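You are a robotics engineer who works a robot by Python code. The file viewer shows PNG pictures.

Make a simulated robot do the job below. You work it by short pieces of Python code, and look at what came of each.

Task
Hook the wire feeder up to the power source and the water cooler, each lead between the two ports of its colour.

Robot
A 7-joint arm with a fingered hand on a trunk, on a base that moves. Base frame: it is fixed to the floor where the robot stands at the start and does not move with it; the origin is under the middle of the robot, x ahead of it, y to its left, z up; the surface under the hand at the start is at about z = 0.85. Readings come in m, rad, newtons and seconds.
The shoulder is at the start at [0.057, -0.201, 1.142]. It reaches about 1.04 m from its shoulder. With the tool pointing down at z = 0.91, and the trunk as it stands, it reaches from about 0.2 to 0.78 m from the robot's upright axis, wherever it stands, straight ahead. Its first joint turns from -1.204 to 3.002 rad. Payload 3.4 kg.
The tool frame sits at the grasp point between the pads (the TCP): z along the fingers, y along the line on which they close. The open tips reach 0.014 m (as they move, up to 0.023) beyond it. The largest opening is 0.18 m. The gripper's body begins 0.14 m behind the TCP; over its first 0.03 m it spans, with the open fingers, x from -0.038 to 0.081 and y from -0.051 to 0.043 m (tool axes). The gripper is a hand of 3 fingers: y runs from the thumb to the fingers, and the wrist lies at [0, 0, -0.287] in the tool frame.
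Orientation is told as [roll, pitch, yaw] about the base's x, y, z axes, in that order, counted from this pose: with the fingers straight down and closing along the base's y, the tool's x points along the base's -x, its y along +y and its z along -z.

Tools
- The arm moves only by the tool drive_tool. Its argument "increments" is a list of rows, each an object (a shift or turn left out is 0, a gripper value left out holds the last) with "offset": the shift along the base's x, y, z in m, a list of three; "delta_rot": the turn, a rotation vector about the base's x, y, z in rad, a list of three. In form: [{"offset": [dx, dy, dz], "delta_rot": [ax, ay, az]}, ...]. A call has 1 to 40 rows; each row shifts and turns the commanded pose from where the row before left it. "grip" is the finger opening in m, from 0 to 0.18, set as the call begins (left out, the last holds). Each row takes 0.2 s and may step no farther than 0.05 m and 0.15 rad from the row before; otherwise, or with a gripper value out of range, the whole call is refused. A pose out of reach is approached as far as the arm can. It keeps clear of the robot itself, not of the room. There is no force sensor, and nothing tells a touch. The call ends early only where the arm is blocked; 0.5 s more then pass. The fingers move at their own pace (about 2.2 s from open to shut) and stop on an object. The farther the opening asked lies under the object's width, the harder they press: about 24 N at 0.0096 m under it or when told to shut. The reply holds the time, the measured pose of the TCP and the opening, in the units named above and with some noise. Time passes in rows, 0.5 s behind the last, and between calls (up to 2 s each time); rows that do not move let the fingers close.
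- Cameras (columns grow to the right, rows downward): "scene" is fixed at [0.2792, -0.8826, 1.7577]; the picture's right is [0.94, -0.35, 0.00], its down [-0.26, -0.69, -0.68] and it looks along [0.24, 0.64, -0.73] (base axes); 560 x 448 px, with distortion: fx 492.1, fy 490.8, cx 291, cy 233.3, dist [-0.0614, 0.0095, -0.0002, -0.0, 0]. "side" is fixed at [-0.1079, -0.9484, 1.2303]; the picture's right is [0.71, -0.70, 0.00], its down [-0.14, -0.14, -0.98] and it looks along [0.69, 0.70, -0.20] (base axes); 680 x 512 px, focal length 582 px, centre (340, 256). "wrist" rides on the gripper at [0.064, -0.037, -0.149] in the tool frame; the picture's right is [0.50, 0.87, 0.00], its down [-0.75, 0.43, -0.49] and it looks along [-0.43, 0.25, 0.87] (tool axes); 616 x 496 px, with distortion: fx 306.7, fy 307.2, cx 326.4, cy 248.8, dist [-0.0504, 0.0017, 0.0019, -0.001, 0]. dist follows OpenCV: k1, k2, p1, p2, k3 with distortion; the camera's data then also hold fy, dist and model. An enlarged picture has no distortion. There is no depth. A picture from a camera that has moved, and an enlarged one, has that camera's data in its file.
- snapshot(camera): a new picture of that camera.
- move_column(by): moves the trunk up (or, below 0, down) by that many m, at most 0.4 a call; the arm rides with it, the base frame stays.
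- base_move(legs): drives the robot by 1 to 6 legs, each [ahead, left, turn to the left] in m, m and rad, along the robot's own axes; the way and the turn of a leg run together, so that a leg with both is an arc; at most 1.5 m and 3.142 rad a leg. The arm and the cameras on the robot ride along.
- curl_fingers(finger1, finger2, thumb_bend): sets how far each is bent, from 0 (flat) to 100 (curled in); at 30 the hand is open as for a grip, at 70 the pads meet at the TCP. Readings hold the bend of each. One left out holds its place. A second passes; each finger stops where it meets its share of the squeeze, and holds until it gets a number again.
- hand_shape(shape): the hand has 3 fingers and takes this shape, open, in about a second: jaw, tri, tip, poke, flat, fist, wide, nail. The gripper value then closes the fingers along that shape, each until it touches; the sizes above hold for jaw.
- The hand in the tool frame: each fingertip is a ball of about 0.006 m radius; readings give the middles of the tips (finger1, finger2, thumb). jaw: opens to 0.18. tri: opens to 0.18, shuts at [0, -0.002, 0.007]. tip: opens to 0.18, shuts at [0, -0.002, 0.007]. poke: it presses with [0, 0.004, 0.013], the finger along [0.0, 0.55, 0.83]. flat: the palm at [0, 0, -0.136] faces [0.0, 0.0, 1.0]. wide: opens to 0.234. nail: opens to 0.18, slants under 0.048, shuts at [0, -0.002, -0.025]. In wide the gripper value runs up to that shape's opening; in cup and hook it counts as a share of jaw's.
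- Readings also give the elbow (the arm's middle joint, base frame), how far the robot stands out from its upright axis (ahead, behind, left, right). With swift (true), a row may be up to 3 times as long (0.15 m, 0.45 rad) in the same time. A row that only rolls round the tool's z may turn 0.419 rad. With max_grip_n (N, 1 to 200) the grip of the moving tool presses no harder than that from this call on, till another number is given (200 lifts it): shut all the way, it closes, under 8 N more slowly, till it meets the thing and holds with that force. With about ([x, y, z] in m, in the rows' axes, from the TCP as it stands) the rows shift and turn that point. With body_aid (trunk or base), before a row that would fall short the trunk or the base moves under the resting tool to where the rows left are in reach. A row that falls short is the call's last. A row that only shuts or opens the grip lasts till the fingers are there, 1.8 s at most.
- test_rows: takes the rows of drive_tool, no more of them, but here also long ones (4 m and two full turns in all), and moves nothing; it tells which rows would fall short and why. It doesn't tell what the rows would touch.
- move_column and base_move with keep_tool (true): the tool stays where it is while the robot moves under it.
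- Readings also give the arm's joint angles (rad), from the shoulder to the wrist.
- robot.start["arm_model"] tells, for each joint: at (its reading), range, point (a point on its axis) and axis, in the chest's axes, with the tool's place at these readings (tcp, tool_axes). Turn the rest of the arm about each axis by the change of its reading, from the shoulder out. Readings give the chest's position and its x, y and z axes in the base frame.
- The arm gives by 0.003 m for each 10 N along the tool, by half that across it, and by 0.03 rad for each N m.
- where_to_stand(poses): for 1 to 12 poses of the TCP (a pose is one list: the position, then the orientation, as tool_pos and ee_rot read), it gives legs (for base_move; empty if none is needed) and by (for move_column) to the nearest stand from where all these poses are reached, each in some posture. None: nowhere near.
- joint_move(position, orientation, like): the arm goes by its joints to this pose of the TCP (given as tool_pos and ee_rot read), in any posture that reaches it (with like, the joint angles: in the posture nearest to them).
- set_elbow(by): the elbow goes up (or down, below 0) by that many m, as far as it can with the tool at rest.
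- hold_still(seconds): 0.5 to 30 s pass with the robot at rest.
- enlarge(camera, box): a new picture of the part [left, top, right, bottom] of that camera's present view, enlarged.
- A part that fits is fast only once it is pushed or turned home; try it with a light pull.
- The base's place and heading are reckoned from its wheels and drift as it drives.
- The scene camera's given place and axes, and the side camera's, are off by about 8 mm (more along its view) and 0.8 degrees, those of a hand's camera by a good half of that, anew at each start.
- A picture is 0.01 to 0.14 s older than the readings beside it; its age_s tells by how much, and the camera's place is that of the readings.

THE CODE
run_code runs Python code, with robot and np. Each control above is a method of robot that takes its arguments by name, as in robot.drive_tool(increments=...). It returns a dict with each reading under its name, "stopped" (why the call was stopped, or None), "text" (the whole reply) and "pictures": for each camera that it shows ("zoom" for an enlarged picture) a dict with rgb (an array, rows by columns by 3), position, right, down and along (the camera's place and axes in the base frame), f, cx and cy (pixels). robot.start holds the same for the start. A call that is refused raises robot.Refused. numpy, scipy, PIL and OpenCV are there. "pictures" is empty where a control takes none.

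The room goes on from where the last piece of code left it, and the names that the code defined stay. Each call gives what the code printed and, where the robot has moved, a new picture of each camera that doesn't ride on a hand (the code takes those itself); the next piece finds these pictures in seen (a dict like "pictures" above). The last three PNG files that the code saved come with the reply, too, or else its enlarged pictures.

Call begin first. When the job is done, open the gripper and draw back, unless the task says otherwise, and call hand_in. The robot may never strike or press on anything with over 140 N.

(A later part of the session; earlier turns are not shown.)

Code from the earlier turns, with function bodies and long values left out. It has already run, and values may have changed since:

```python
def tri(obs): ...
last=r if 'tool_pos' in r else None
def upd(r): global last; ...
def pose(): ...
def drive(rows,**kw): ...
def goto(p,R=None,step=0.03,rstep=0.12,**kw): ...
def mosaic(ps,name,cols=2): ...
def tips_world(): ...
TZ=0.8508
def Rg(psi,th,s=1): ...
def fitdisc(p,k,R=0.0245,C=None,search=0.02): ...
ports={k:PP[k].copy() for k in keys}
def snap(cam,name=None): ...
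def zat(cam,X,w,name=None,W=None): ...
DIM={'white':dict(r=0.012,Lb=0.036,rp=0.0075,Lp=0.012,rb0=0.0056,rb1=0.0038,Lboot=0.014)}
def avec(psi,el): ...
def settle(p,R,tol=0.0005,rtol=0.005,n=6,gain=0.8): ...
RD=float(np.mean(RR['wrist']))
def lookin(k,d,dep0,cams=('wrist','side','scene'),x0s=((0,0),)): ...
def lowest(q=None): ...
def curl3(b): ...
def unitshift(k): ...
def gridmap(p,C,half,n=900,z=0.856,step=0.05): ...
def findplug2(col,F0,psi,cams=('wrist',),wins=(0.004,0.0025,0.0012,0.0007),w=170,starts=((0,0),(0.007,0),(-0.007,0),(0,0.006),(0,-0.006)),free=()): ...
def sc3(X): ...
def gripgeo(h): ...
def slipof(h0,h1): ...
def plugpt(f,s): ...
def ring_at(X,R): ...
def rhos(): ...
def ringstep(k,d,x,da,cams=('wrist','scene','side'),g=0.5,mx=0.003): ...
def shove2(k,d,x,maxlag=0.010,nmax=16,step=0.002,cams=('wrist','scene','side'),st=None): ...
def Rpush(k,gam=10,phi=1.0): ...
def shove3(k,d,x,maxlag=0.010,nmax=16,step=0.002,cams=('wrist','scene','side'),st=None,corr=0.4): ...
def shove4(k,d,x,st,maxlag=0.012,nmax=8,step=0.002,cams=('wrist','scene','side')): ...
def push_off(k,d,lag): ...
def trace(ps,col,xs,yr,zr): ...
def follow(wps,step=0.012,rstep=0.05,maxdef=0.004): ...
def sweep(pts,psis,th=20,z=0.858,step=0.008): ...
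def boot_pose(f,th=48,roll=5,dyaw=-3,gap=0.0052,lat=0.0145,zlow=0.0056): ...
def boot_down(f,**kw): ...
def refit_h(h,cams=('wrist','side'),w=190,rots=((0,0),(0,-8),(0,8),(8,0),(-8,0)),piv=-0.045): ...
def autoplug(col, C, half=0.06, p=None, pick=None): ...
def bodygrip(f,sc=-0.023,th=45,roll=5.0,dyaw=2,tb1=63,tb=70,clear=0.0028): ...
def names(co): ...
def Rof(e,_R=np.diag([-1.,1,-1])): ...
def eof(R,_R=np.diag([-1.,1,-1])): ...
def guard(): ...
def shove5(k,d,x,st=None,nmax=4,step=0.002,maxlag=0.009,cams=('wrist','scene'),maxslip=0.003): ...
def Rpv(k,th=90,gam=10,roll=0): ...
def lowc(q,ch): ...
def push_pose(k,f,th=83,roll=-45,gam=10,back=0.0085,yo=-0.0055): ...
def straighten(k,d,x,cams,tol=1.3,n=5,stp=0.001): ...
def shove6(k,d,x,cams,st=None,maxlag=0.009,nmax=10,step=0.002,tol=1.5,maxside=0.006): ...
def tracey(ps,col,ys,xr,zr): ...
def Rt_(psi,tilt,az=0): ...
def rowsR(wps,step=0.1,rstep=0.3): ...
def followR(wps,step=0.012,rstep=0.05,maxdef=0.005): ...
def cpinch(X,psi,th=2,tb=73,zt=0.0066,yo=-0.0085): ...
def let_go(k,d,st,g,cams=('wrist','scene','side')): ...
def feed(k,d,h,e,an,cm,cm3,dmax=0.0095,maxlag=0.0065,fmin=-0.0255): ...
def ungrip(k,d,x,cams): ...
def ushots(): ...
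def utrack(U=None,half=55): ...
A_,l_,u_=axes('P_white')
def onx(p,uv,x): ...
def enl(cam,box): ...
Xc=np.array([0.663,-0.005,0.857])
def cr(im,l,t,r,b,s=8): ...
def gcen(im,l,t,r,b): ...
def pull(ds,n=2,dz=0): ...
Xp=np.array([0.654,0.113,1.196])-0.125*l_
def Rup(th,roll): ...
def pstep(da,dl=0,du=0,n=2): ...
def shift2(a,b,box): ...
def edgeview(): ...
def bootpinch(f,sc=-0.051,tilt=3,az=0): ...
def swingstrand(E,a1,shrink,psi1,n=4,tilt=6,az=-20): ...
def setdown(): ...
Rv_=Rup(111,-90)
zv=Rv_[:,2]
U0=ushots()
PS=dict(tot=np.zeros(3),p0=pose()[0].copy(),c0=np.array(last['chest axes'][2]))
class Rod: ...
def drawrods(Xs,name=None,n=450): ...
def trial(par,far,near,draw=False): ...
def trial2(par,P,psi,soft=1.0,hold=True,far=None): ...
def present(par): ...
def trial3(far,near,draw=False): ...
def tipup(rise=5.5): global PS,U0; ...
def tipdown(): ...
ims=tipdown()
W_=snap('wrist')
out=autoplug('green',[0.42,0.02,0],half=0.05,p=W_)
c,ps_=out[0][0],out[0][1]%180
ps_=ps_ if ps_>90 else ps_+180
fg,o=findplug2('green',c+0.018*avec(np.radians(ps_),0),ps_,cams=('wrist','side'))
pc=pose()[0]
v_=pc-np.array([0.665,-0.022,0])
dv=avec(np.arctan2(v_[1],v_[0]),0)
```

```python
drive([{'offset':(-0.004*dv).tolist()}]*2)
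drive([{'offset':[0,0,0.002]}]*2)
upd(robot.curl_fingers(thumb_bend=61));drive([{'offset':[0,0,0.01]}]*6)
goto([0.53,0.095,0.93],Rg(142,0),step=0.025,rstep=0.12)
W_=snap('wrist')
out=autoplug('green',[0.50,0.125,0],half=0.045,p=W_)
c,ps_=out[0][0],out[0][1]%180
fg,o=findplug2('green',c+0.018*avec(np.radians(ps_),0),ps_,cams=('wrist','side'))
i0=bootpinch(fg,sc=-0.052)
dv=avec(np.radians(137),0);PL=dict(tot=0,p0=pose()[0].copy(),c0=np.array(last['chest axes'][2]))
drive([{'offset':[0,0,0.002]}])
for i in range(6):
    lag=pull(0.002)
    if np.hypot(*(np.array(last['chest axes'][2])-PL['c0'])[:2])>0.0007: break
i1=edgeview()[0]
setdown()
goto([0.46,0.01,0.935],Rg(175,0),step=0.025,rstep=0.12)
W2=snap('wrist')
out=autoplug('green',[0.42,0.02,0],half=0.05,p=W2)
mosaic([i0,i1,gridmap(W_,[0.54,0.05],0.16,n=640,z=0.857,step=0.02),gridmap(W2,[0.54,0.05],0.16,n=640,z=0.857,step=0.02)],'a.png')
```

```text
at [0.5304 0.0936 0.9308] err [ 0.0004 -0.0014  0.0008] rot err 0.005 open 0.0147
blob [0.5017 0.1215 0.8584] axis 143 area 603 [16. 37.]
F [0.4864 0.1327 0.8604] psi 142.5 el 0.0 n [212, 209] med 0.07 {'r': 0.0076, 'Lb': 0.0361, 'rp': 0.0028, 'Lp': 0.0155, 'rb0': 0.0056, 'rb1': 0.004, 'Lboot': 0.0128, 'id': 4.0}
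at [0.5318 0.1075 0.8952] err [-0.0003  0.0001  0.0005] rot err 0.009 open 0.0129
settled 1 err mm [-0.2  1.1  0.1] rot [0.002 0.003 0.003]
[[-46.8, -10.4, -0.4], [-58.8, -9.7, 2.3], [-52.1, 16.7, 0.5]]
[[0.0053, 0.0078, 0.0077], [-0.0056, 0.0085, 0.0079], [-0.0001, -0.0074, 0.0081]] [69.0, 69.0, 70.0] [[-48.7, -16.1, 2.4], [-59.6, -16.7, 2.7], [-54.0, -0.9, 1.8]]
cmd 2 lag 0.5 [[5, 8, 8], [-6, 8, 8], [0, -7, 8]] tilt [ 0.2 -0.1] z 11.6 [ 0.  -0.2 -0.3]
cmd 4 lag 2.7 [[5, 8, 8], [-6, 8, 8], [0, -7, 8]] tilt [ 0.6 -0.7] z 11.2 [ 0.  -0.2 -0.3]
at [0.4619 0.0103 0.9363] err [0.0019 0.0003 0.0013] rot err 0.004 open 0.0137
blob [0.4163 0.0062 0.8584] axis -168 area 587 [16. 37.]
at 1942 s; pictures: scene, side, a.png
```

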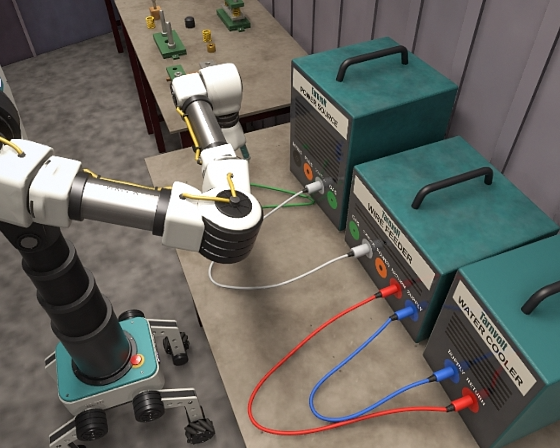

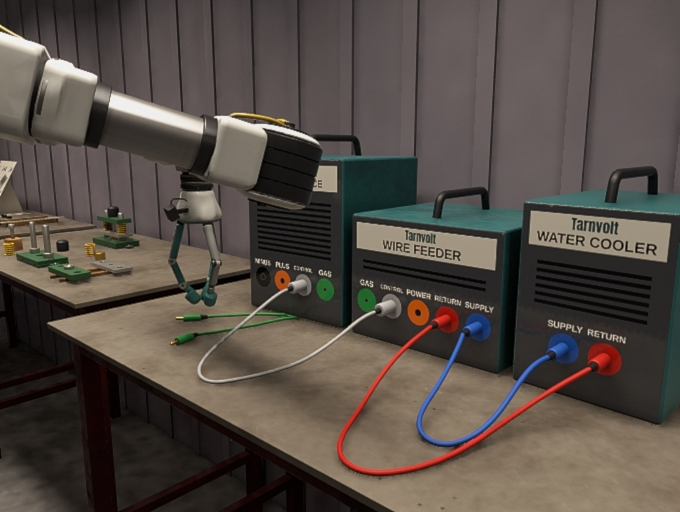

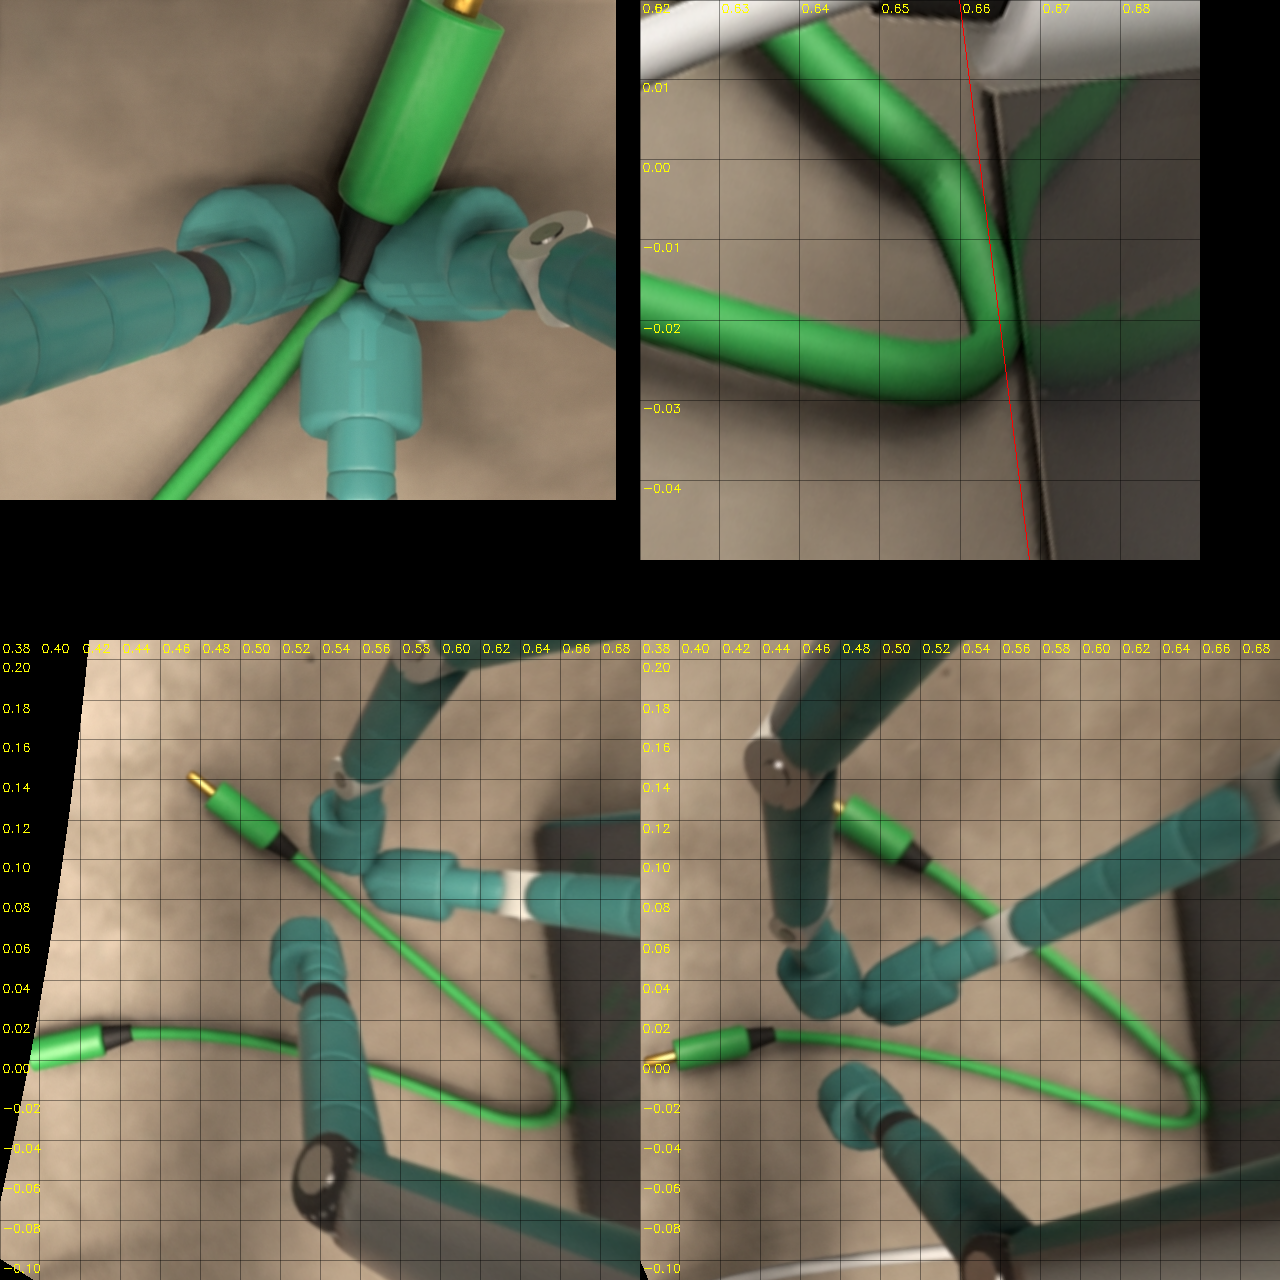

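```python
c,ps_=out[0][0],out[0][1]%180;ps_=ps_ if ps_>90 else ps_+180
fg,o=findplug2('green',c+0.018*avec(np.radians(ps_),0),ps_,cams=('wrist','side'))
i0=bootpinch(fg,sc=-0.052)
swingstrand((0.665,-0.022),181,0.0,181,n=2,tilt=0)
dv=avec(np.radians(181),0);PL=dict(tot=0,p0=pose()[0].copy(),c0=np.array(last['chest axes'][2]))
for i in range(8):
    lag=pull(0.002)
    if np.hypot(*(np.array(last['chest axes'][2])-PL['c0'])[:2])>0.0008: break
i1=edgeview()[0]
setdown()
goto([0.50,-0.0,1.02],Rg(90,10),step=0.03,rstep=0.14)
g1=gridmap(snap('wrist'),[0.54,0.05],0.16,n=640,z=0.857,step=0.02)
tipup(rise=6)
mosaic([i1,g1]+edgeview(),'a.png')
```

```text
F [0.3975 0.0015 0.8607] psi -167.5 el -0.0 n [213, 166] med 0.10 {'r': 0.0076, 'Lb': 0.0361, 'rp': 0.0028, 'Lp': 0.0155, 'rb0': 0.0056, 'rb1': 0.004, 'Lboot': 0.0128, 'id': 4.0}
at [0.4447 0.0212 0.8935] err [-0.0014  0.0006 -0.0009] rot err 0.007 open 0.0137
settled 1 err mm [0.5 0.  0.7] rot [ 0.001 -0.002 -0.003]
[[-45.7, -11.3, 0.1], [-57.2, -10.8, 0.6], [-50.9, 16.7, -0.0]]
[[0.0079, 0.0071, 0.0088], [-0.0064, 0.0067, 0.0068], [-0.0004, -0.0076, 0.0081]] [68.0, 69.0, 70.0] [[-44.9, -14.8, -2.4], [-59.1, -14.4, 0.3], [-53.2, -0.1, -1.1]]
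rad 0.223 a0 168 psi0 193
at [ 0.4464 -0.0023  0.8676] err [-0.0001  0.0016  0.0003] rot err 0.009 open 0.002
at [ 0.4446 -0.0287  0.8671] err [-0.0008 -0.0009 -0.0002] rot err 0.003 open 0.0011
[[0.0075, 0.0074, 0.0082], [-0.0065, 0.0076, 0.0072], [0.0006, -0.0072, 0.0075]]
cmd 2 lag 1.8 [[8, 7, 8], [-6, 8, 7], [1, -7, 8]] tilt [0.  0.1] z 9.1 [ 0.  -0.2 -0.4]
cmd 4 lag 1.2 [[8, 7, 8], [-6, 8, 7], [1, -7, 8]] tilt [0.3 0.1] z 8.1 [ 0.  -0.2 -0.3]
cmd 6 lag 2.7 [[8, 7, 8], [-6, 8, 7], [1, -7, 8]] tilt [0.5 0.1] z 7.8 [ 0.  -0.2 -0.2]
cmd 8 lag 4.0 [[8, 7, 8], [-5, 7, 7], [1, -7, 8]] tilt [1.  0.1] z 10.1 [ 0.  -0.3 -0.2]
at [ 0.5016 -0.0005  1.0193] err [ 0.0016 -0.0005 -0.0007] rot err 0.010 open 0.0138
at [0.5299 0.0205 1.1142] err [-0.0001  0.0005  0.0042] rot err 0.004 open 0.0002
   finger give 0.0 [ 1.07  0.58 -1.19  2.46  0.6  -1.67  2.7 ] {'elbow': 0.206, 'wrist': 0.398, 'fore': 0.371}
at [ 0.5707 -0.0018  1.1276] err [ 0.0007 -0.0018 -0.0024] rot err 0.006 open 0.0002
   finger give 0.0 [ 1.14  0.59 -1.77  2.32 -0.4  -1.66  2.43] {'elbow': 0.207, 'wrist': 0.259, 'fore': 0.209}
at [ 0.6127 -0.016   1.1501] err [-0.0012  0.002   0.0006] rot err 0.006 open 0.0002
   finger give 0.0 [ 1.25  0.56 -2.07  1.91 -0.93 -1.64  2.08] {'elbow': 0.233, 'wrist': 0.128, 'fore': 0.089}
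at [ 0.6498 -0.015   1.1592] err [ 0.0032 -0.0011 -0.0008] rot err 0.006 open 0.0002
settled 1 err mm [ 0.5 -1.1 -0.8] rot [ 0.005 -0.009 -0.001]
cmd 5 lag [0.6 2.5 1.1] F 4 (0 0 4) [-0. -0. -0.] [ 0.  0. -0.] [[6, 4, 7], [-7, 4, 8], [0, -7, 8]]
cmd 8 lag [2.1 2.7 0.8] F 3 (1 -1 3) [0. 0. 0.] [ 0.  0. -0.] [[6, 4, 7], [-7, 4, 8], [0, -6, 7]]
cmd 11 lag [4.3 1.4 1.6] F 7 (4 0 5) [0.1 0.1 0.1] [0.1 0.1 0. ] [[6, 4, 7], [-7, 4, 8], [0, -6, 6]]
cmd 13 lag [5.9 0.2 4.4] F 21 (15 1 15) [0.1 0.1 0.1] [0.1 0.1 0.1] [[6, 4, 7], [-7, 4, 8], [0, -6, 6]]
cmd 16 lag [ 9.6 -0.4  4. ] F 22 (17 -2 13) [ 0.1 -0.1  0.2] [0.1 0.1 0.2] [[6, 4, 8], [-7, 4, 8], [0, -8, 6]]
cmd 19 lag [12.6 -0.9  6.5] F 36 (29 2 22) [ 0.2 -0.   0.2] [0.1 0.1 0.2] [[6, 5, 8], [-6, 4, 8], [0, -4, 7]]
cmd 22 lag [15.7 -0.5  9. ] F 48 (37 5 30) [0.3 0.  0.3] [0.2 0.2 0.2] [[6, 5, 8], [-6, 4, 8], [0, -4, 7]]
cmd 25 lag [16.2 -1.6 10.8] F 56 (43 5 36) [0.4 0.1 0.3] [0.2 0.2 0.3] [[6, 5, 8], [-6, 4, 8], [0, -3, 6]]
cmd 27 lag [19.9 -1.5 10.2] F 59 (48 5 34) [0.5 0.1 0.3] [0.3 0.2 0.3] [[6, 4, 7], [-6, 4, 8], [0, -5, 6]]
cmd 30 lag [20.5 -2.6 10.9] F 64 (53 -1 36) [2.3 0.3 2. ] [0.9 0.3 1.8] [[6, 4, 7], [-6, 4, 8], [0, -5, 6]]
cmd 33 lag [22.6 -3.3 14.8] F 78 (60 -4 49) [2.3 0.3 2. ] [0.9 0.3 1.8] [[6, 5, 8], [-5, 6, 8], [0, -4, 6]]
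cmd 36 lag [25.5 -3.6 14.1] F 79 (63 -3 47) [2.4 0.4 2.1] [1.  0.4 1.9] [[7, 4, 8], [-7, 3, 9], [0, -5, 6]]
cmd 37 lag [26.1 -3.  14.4] F 82 (66 3 48) [2.5 0.4 2.1] [0.9 0.4 1.9] [[5, 3, 7], [-6, 3, 6], [0, -4, 5]]
cmd 38 lag [26.3 -3.3 16.1] F 87 (68 5 54) [2.4 0.2 2.1] [1.  0.4 2. ] [[6, 6, 7], [-6, 5, 6], [-1, -3, 5]]
cmd 39 lag [29.2 -3.4 14.8] F 89 (73 7 49) [3.2 0.2 3. ] [1.3 0.5 2.7] [[6, 3, 9], [-6, 2, 8], [0, -5, 7]]
cmd 41 lag [30.  -4.3 13.8] F 88 (74 9 46) [3.9 0.4 3.4] [1.6 0.8 3.1] [[6, 3, 9], [-6, 2, 8], [0, -5, 7]]
cmd 42 lag [29.9 -3.3 14.1] F 91 (77 10 47) [4.8 0.5 4.3] [2.  0.6 4.2] [[6, 3, 9], [-6, 2, 8], [0, -4, 6]]
cmd 43 lag [29.3 -3.4 15.4] F 93 (77 10 51) [6.  0.8 5.2] [2.5 0.9 5.1] [[6, 3, 9], [-6, 2, 8], [0, -4, 6]]
cmd 44 lag [29.6 -3.4 14.1] F 89 (75 8 47) [7.6 0.9 6.4] [3.1 1.1 6.1] [[6, 3, 9], [-6, 2, 8], [0, -4, 6]]
at 1993 s; pictures: scene, side, a.png
```

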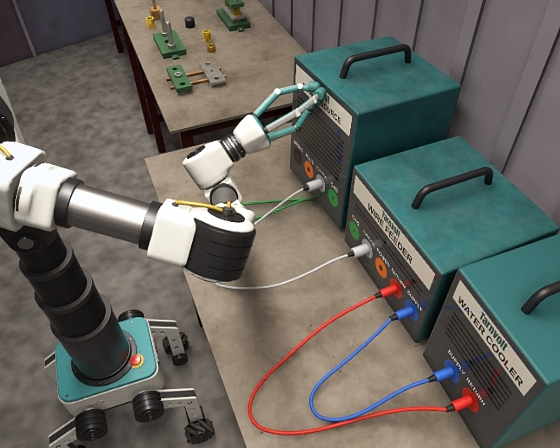

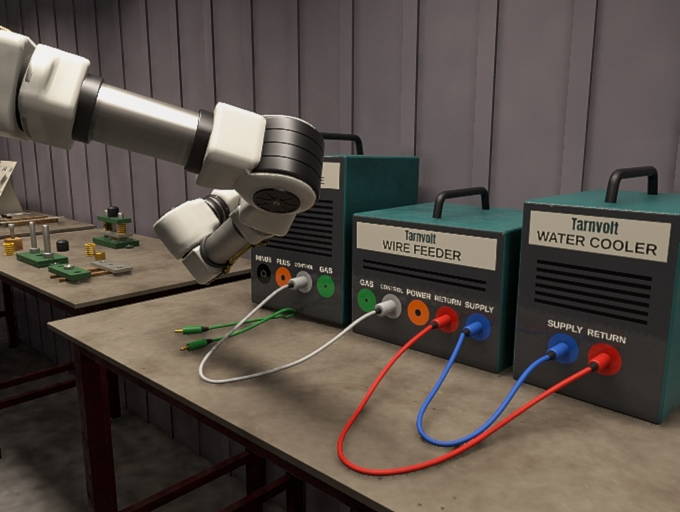

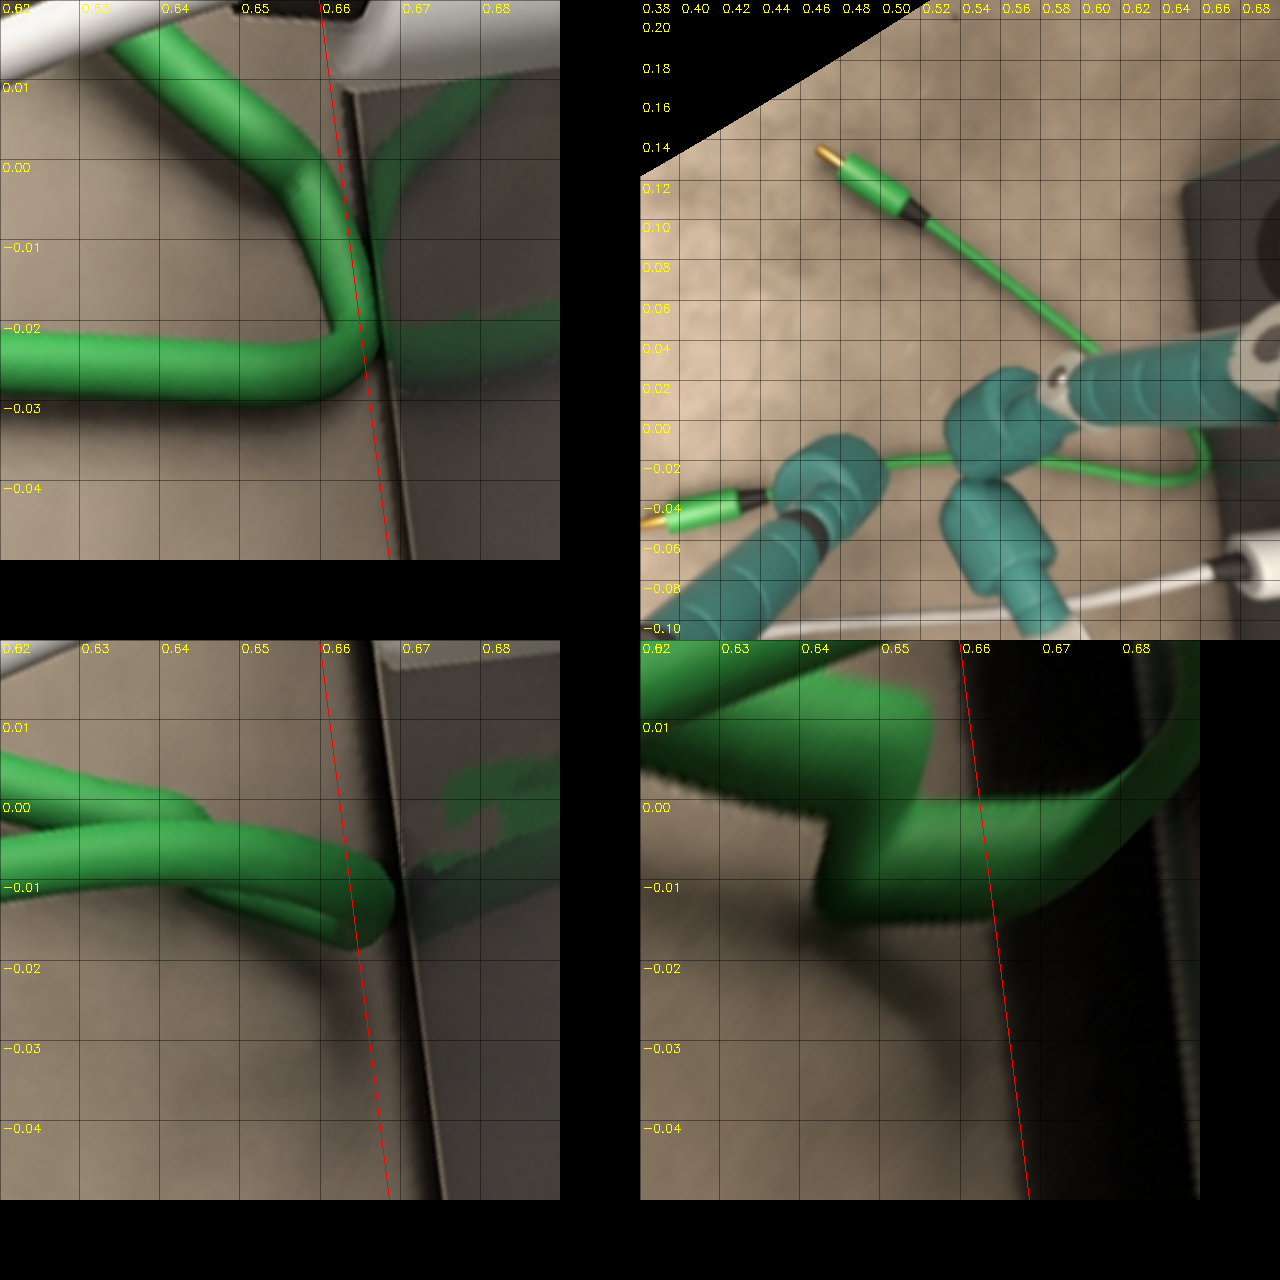

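```python
z0=[zat('side',Xc,50),zat('scene',Xc,44)]
ims=tipdown()
mosaic(z0+[zat('side',Xc,50),edgeview()[0]],'a.png')
```

```text
cmd 42 lag [29.1 -4.5 14.6] F 89 (74 9 49) [6.  0.7 5.2] [2.4 1.  5. ] [[6, 3, 9], [-6, 2, 8], [0, -4, 7]]
cmd 41 lag [30.3 -2.7 14.6] F 93 (78 8 49) [3.6 0.5 3. ] [1.5 0.6 2.9] [[6, 3, 9], [-6, 2, 8], [0, -5, 6]]
cmd 39 lag [30.1 -4.8 13.6] F 91 (79 8 45) [2.4 0.2 2.1] [0.9 0.4 2. ] [[6, 3, 9], [-6, 2, 8], [0, -5, 6]]
cmd 37 lag [28.7 -3.8 14.5] F 95 (81 9 48) [ 0.3 -0.1  0.3] [0.2 0.1 0.3] [[6, 3, 8], [-6, 2, 8], [0, -5, 7]]
cmd 35 lag [30.  -3.9 15.7] F 99 (83 10 52) [-2.2 -0.5 -1.7] [-0.6 -0.2 -1.7] [[6, 3, 8], [-6, 2, 8], [0, -5, 7]]
cmd 33 lag [28.7 -3.9 14.5] F 95 (81 11 48) [-2.9 -0.4 -2.5] [-1.1 -0.6 -2.5] [[6, 3, 8], [-4, 2, 8], [0, -5, 7]]
cmd 32 lag [26.9 -3.9 13.2] F 88 (75 10 44) [-2.9 -0.4 -2.5] [-1.1 -0.6 -2.5] [[6, 3, 8], [-4, 2, 8], [0, -5, 7]]
cmd 30 lag [25.1 -4.1 12. ] F 81 (69 9 40) [-2.9 -0.4 -2.5] [-1.1 -0.6 -2.5] [[6, 3, 8], [-5, 2, 8], [0, -5, 7]]
cmd 28 lag [23.2 -4.1 10.9] F 75 (65 5 36) [-2.9 -0.4 -2.5] [-1.1 -0.6 -2.5] [[6, 4, 9], [-5, 2, 8], [0, -4, 7]]
cmd 26 lag [22.6 -3.3  9.7] F 68 (60 2 32) [-2.9 -0.4 -2.5] [-1.1 -0.6 -2.5] [[6, 4, 9], [-5, 2, 8], [0, -4, 7]]
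cmd 24 lag [20.8 -3.2  8.4] F 63 (56 -1 28) [-2.9 -0.4 -2.5] [-1.1 -0.6 -2.5] [[6, 4, 9], [-5, 2, 8], [0, -4, 7]]
cmd 23 lag [19.  -3.3  7.2] F 57 (52 -3 24) [-2.9 -0.4 -2.5] [-1.1 -0.6 -2.5] [[6, 4, 9], [-5, 4, 8], [1, -3, 7]]
cmd 19 lag [14.9 -4.   6.8] F 48 (41 -8 23) [-2.9 -0.4 -2.5] [-1.1 -0.6 -2.5] [[6, 4, 9], [-5, 4, 9], [1, -3, 7]]
cmd 15 lag [ 8.  -2.2  1.3] F 25 (24 -8 4) [-2.9 -0.4 -2.5] [-1.1 -0.6 -2.5] [[6, 3, 6], [-7, 4, 6], [0, -6, 6]]
cmd 12 lag [ 9.  -2.5 -0.8] F 18 (17 -5 -3) [-2.9 -0.4 -2.5] [-1.1 -0.6 -2.5] [[7, 3, 8], [-6, 5, 7], [1, -7, 6]]
cmd 8 lag [6.  0.1 0.3] F 9 (9 -2 1) [-2.9 -0.4 -2.5] [-1.1 -0.6 -2.5] [[6, 4, 8], [-6, 5, 7], [0, -7, 8]]
cmd 4 lag [ 2.5 -0.2  1. ] F 3 (1 -1 3) [-2.9 -0.4 -2.5] [-1.1 -0.6 -2.5] [[6, 3, 8], [-5, 3, 7], [0, -6, 8]]
at [ 0.6334 -0.0181  1.1648] err [0.0005 0.0002 0.0004] rot err 0.000 open 0.0002
at [ 0.6013 -0.0239  1.1522] err [ 0.0003 -0.0018 -0.0001] rot err 0.006 open 0.0002
{'fr': array([-2.8, -0.4, -2.5]), 'rr': array([-2.3, -1.9, -0.3]), 'gas': array([-1.1, -0.6, -2.5])} [-0.1  0.9 -4.1]
at 2009 s; pictures: scene, side, a.png
```

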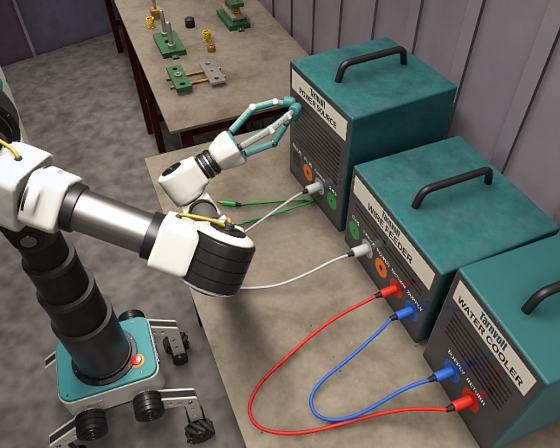

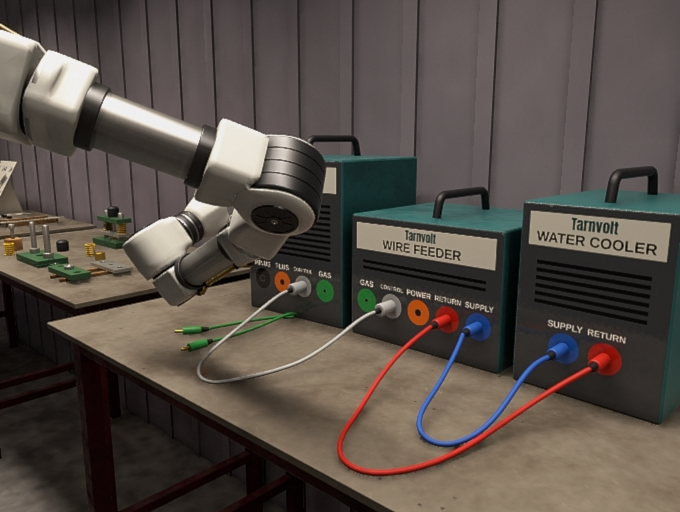

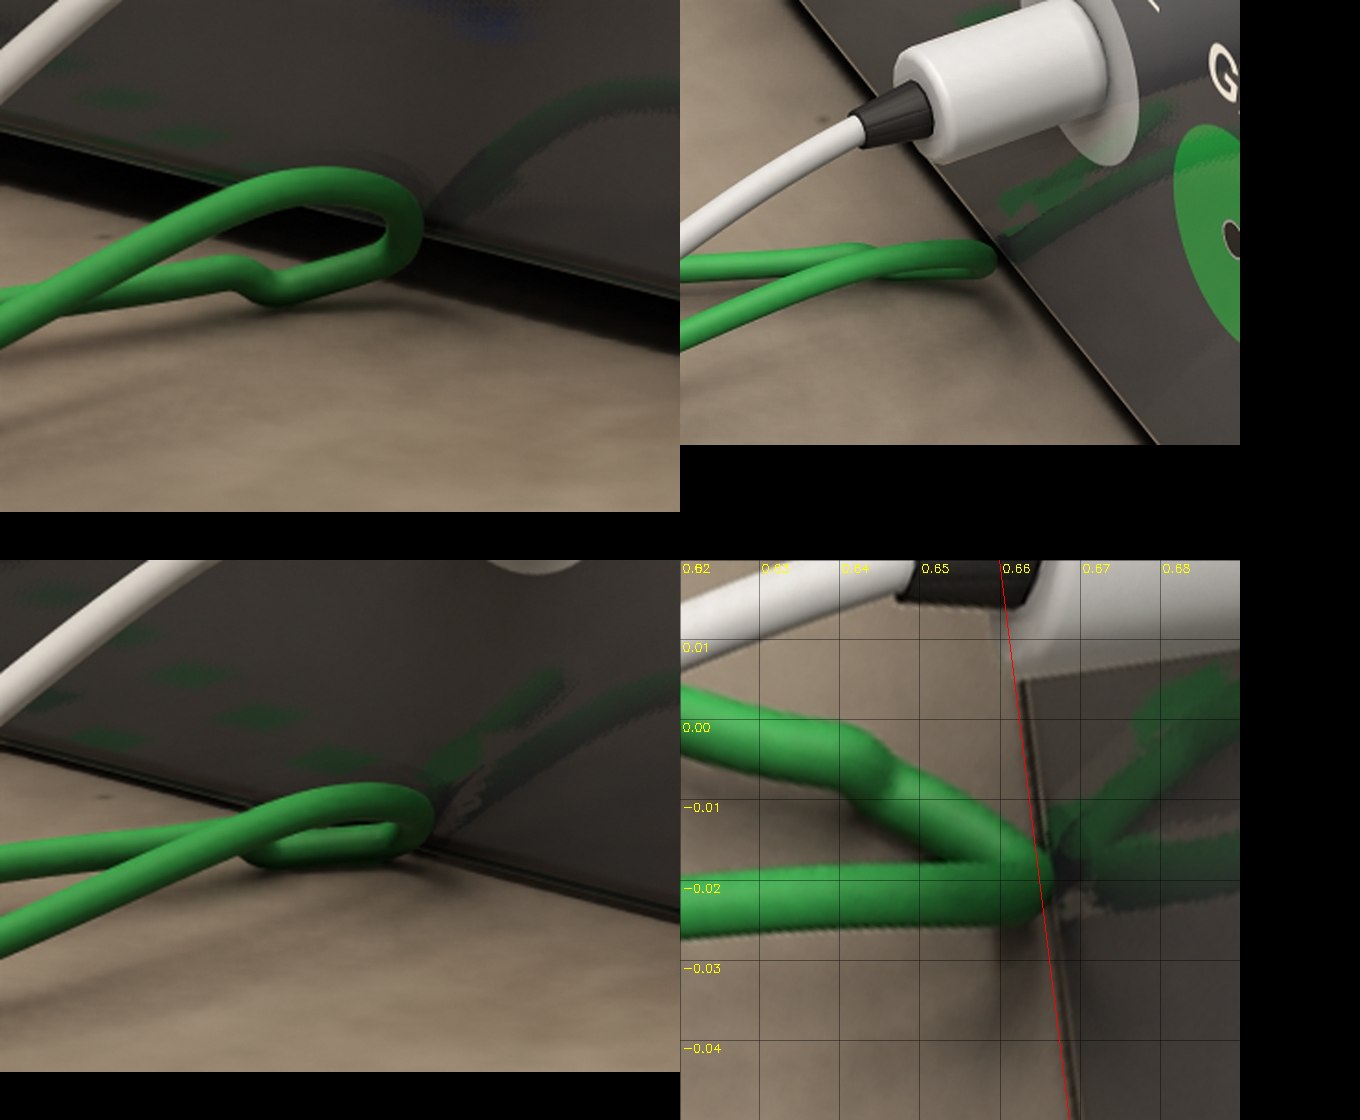

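```python
followR([([0.57,0.0,1.13],Rup(80,-45)),([0.53,0.02,1.11],Rg(25,45))],step=0.02,rstep=0.1)
upd(robot.curl_fingers(finger1=70,finger2=70,thumb_bend=61))
goto([0.54,0.0,1.0],Rg(25,35),step=0.025,rstep=0.12);print(last['joint angles'],lowest())
W_=snap('wrist')
def tridisc(kk,cams=('scene','side','wrist')):
    obs=[]
    for c_ in cams:
        p=zat(c_,ports[kk],{'scene':94,'side':114,'wrist':150}[c_]);fd=fitdisc(p,kk,R=RD,search=0.01)
        if fd and fd['inl']>50: obs.append((p,fd['uv']));print('  ',c_,((fd['C']-ports[kk])*1e3).round(1),'R %.4f'%fd['R'],fd['inl'])
    if len(obs)>1:
        X,r=tri(obs);print(kk,((X-ports[kk])*1e3).round(1),r);return X
for kk in ('P_orange','P_green','F_green'): tridisc(kk)
pw=zat('wrist',[0.60,-0.01,0.86],250);pd_=zat('side',[0.60,-0.01,0.86],114);ps2=zat('scene',[0.60,-0.01,0.86],94)
mosaic([W_,pw,pd_,gridmap(W_,[0.54,0.0],0.14,n=560,z=0.857,step=0.02)],'a.png')
```

```text
at [0.5704 0.0002 1.1305] err [0.0004 0.0002 0.0005] rot err 0.004 open 0.0002
   finger give 0.0 [ 1.09  0.59 -1.73  2.31 -0.42 -1.64  2.39] {'elbow': 0.196, 'wrist': 0.261, 'fore': 0.211}
at [0.5301 0.0208 1.1118] err [0.0001 0.0008 0.0018] rot err 0.003 open 0.0002
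   finger give 0.0 [ 1.01  0.55 -1.14  2.46  0.57 -1.71  2.66] {'elbow': 0.187, 'wrist': 0.396, 'fore': 0.369}
at [ 0.5405 -0.001   0.9968] err [ 0.0005 -0.001  -0.0032] rot err 0.005 open 0.0159
[0.904, 0.607, -1.201, 2.321, 0.583, -1.576, 2.578] {'elbow': 0.159, 'wrist': 0.315, 'fore': 0.298}
   scene [-0.1  0.9 -4.1] R 0.0232 169
   wrist [ 0.1 -0.8 -1. ] R 0.0228 180
P_orange [-0.3 -1.  -1.7] [0.0008, 0.0008]
   scene [-0.   0.1 -3.6] R 0.0232 171
   side [ 0.  -0.2 -3.2] R 0.0232 180
   wrist [-0.1  0.7 -1.2] R 0.0228 80
P_green [ 0.4 -0.1 -3.1] [0.0006, 0.0003, 0.0008]
   scene [-0.  0. -0.] R 0.0232 172
   side [ 0.  -0.  -0.1] R 0.0232 177
   wrist [-0.1  2.5  1.6] R 0.0229 119
F_green [ 0.8  0.7 -0.4] [0.0006, 0.0, 0.0006]
at 2016 s; pictures: scene, side, a.png
```

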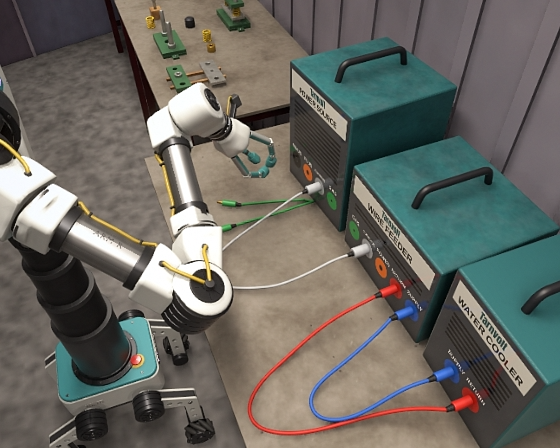

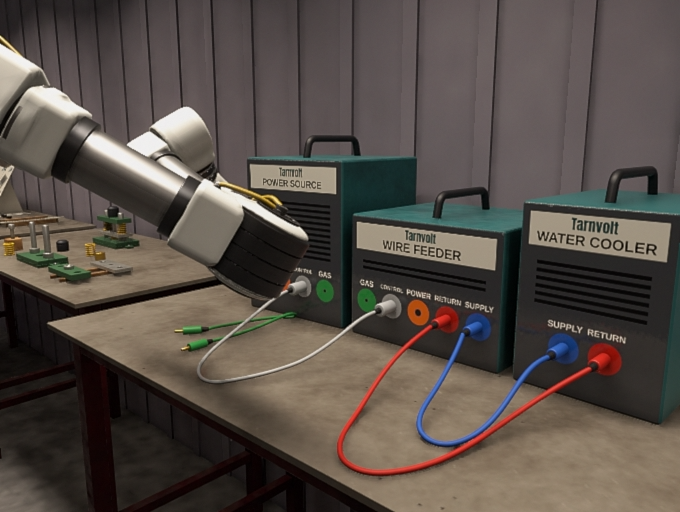

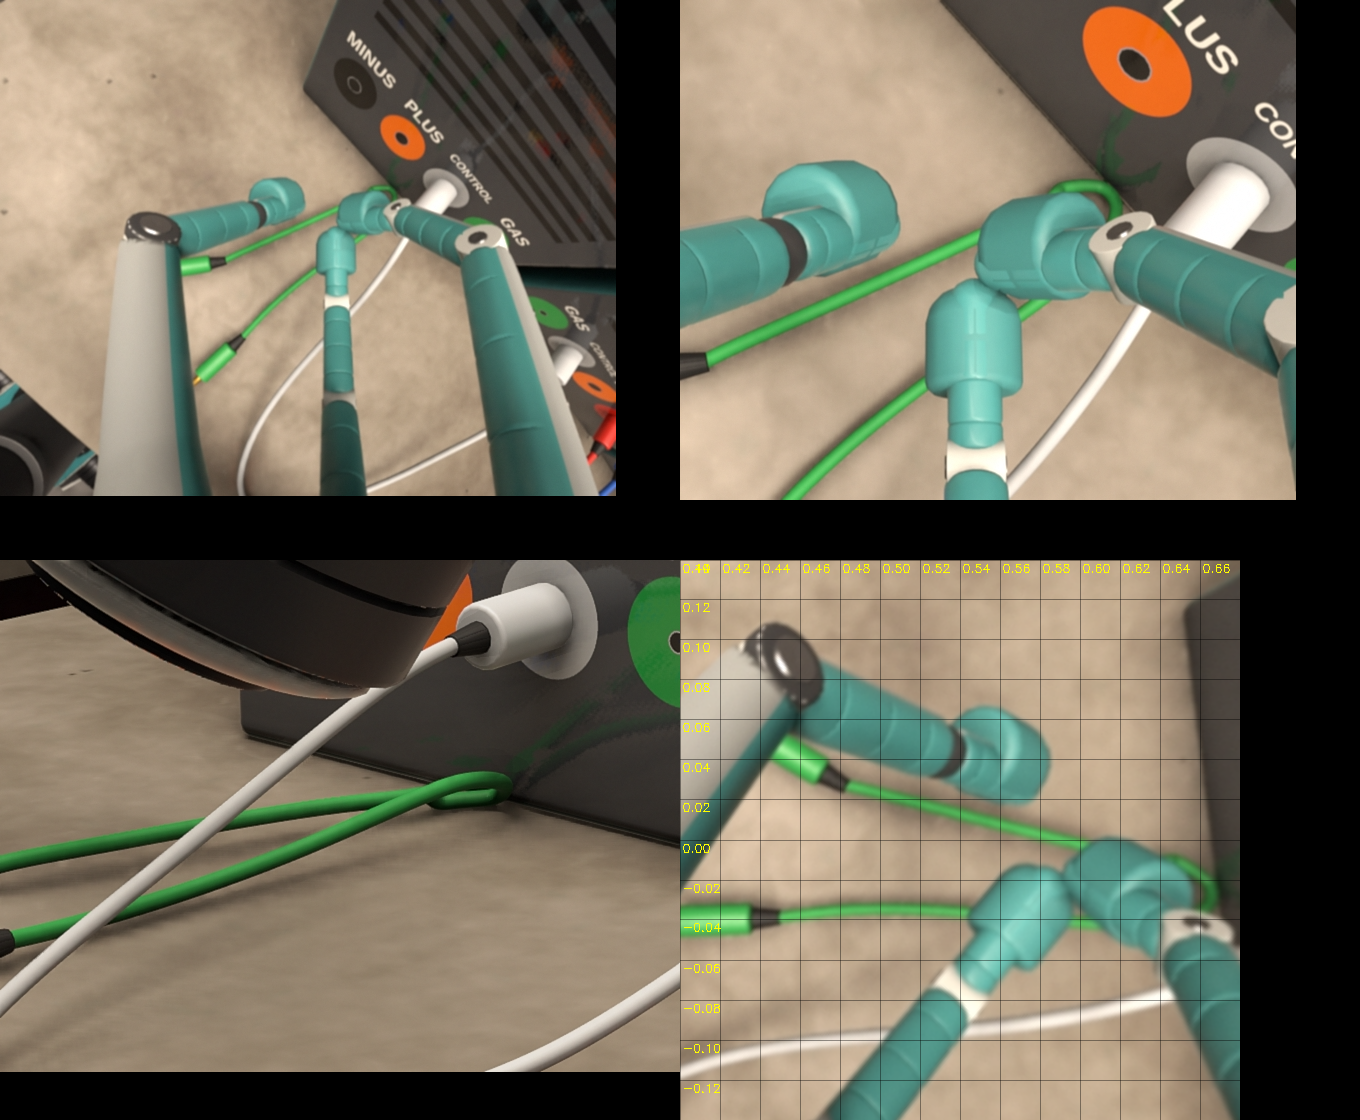

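```python
for kk in ('P_orange','P_white','P_green'): ports[kk]=ports[kk]-0.0004*A_-0.0004*l_-0.00315*u_
print(unitshift('P_white'),unitshift('P_orange'))
x_,f_,o_=lookin('P_white',DIM['white'],[DIM['white']['Lp']-0.002,DIM['white']['Lp']-0.0005],cams=('wrist','scene'))
goto([0.49,0.03,1.0],Rg(100,10),step=0.025,rstep=0.14)
goto([0.485,0.025,0.935],Rg(165,0),step=0.025,rstep=0.14)
W_=snap('wrist')
out=autoplug('green',[0.455,0.04,0],half=0.04,p=W_)
c,ps_=out[0][0],out[0][1]%180;ps_=ps_ if ps_>90 else ps_+180
fg,o=findplug2('green',c+0.018*avec(np.radians(ps_),0),ps_,cams=('wrist','side'))
i0=bootpinch(fg,sc=-0.051)
drive([{'offset':[0,0,0.003]}]*3)
ok=followR([([0.47,0.08,0.90],Rg(150,0)),([0.47,0.15,0.96],Rg(130,0))],step=0.01,rstep=0.06)
mosaic(o_[:1]+[i0,snap('wrist'),zat('side',np.array([0.5,0.08,0.92]),200)],'a.png')
```

```text
[-0.1  0.6 -0.3] [ 0.  -0.2  0.3]
depth 11.6 of 11.9 yaw -0.1 el 1.2 off 0.1 0.3 score 159 tips [[-111.6, 58.7, 66.8], [-121.3, 55.9, 61.6], [-125.2, 86.1, 63.0]]
at [0.4905 0.031  1.0021] err [0.0005 0.001  0.0021] rot err 0.006 open 0.0159
at [0.4862 0.0242 0.9354] err [ 0.0012 -0.0008  0.0004] rot err 0.005 open 0.0159
blob [0.4525 0.0396 0.8584] axis 151 area 599 [16. 37.]
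F [0.4358 0.0481 0.8612] psi 150.1 el 0.1 n [213, 211] med 0.08 {'r': 0.0076, 'Lb': 0.0361, 'rp': 0.0028, 'Lp': 0.0155, 'rb0': 0.0056, 'rb1': 0.004, 'Lboot': 0.0128, 'id': 4.0}
at [0.4847 0.0289 0.8943] err [ 0.0011 -0.0007 -0.0004] rot err 0.005 open 0.0138
settled 1 err mm [-0.7  0.  -0.4] rot [ 0.003  0.003 -0.002]
[[-45.9, -11.7, 0.2], [-57.0, -11.4, 2.4], [-51.5, 17.2, -0.1]]
[[0.0056, 0.0089, 0.0079], [-0.0054, 0.009, 0.0084], [0.0001, -0.0073, 0.0073]] [68.0, 68.0, 70.0] [[-46.2, -17.3, 0.8], [-57.2, -17.4, 0.8], [-51.7, -1.1, 1.2]]
at [0.4698 0.081  0.9021] err [-0.0002  0.001   0.0021] rot err 0.003 open 0.0008
   finger give 0.0 [ 1.22  0.27 -1.5   1.9   1.23 -1.65  0.55] {'elbow': 0.226, 'wrist': 0.268, 'fore': 0.283}
at [0.4691 0.15   0.9593] err [-0.0009  0.     -0.0007] rot err 0.004 open 0.0007
   finger give 0.0 [ 1.27  0.09 -1.41  1.78  1.28 -1.76  0.94] {'elbow': 0.244, 'wrist': 0.327, 'fore': 0.342}
at 2036 s; pictures: scene, side, a.png
```

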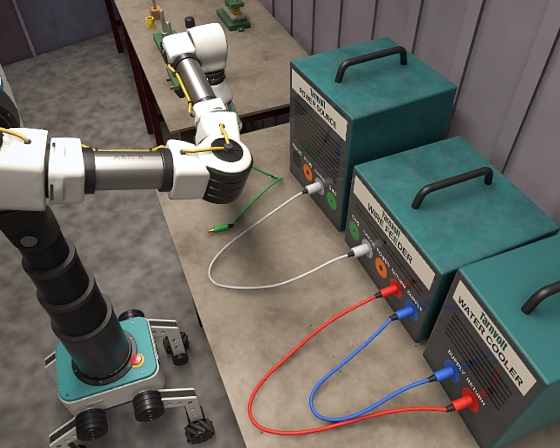

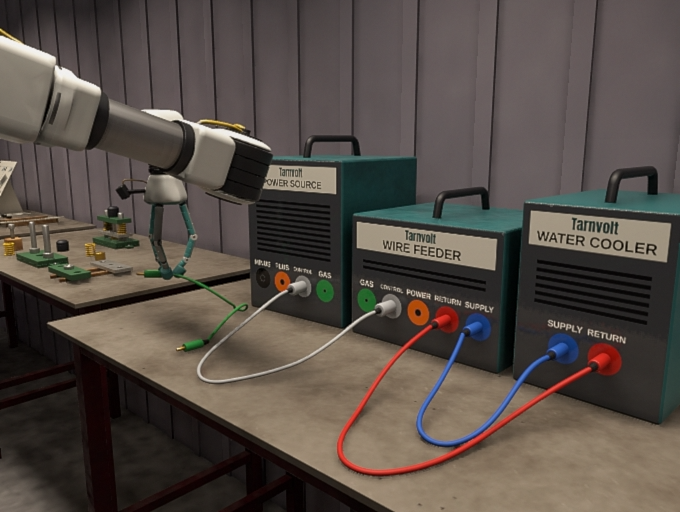

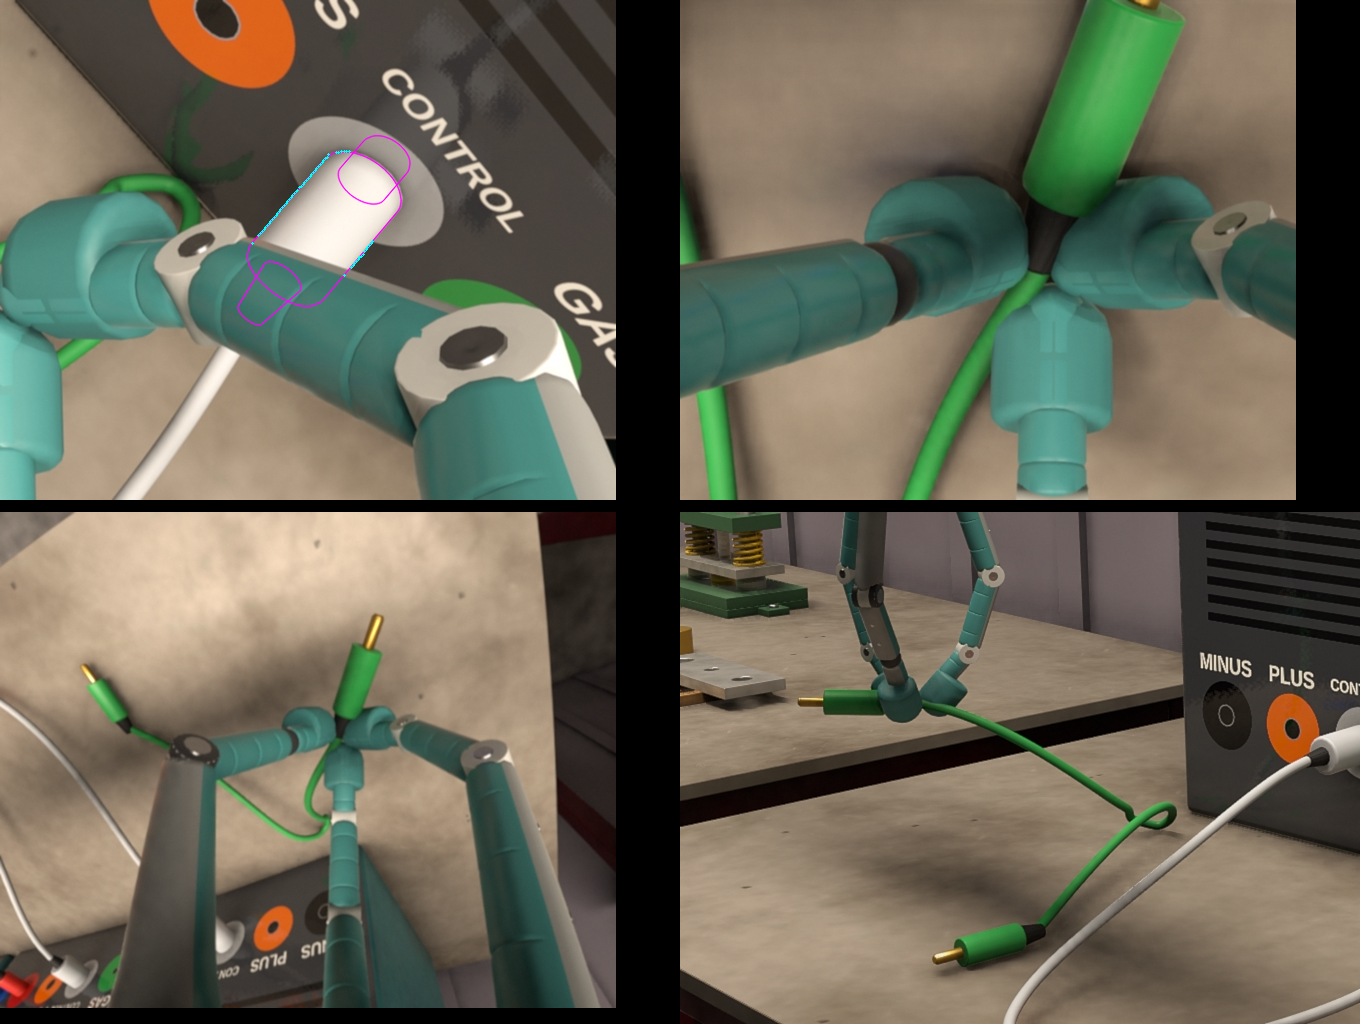

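```python
wps=[([0.47,0.14,1.05],Rt_(110,8,10)),([0.48,0.11,1.14],Rt_(85,18,10)),([0.49,0.07,1.22],Rt_(60,27,10))]
print(robot.test_rows(increments=rowsR(wps))['text'])
ok=followR(wps,step=0.012,rstep=0.06)
mosaic([snap('wrist'),zat('side',np.array([0.47,0.05,1.05]),300)],'a.png')
```

```text
every row is in reach
fingertips at the last pose, as now bent (base frame): [[0.503, 0.072, 1.216], [0.5, 0.06, 1.213], [0.489, 0.074, 1.211]]
at [0.4715 0.139  1.0508] err [ 0.0015 -0.001   0.0008] rot err 0.004 open 0.0007
   finger give 0.0 [ 1.49  0.15 -1.44  1.95  1.39 -1.72  1.42] {'elbow': 0.33, 'wrist': 0.414, 'fore': 0.42}
at [0.4794 0.1107 1.1378] err [-0.0006  0.0007 -0.0022] rot err 0.002 open 0.0007
   finger give 0.0 [ 1.64  0.25 -1.41  2.11  1.39 -1.72  1.92] {'elbow': 0.4, 'wrist': 0.492, 'fore': 0.486}
at [0.4899 0.0704 1.2205] err [-0.0001  0.0004  0.0005] rot err 0.007 open 0.0007
   finger give 0.0 [ 1.8   0.36 -1.34  2.21  1.44 -1.75  2.36] {'elbow': 0.449, 'wrist': 0.557, 'fore': 0.542}
at 2042 s; pictures: scene, side, a.png
```

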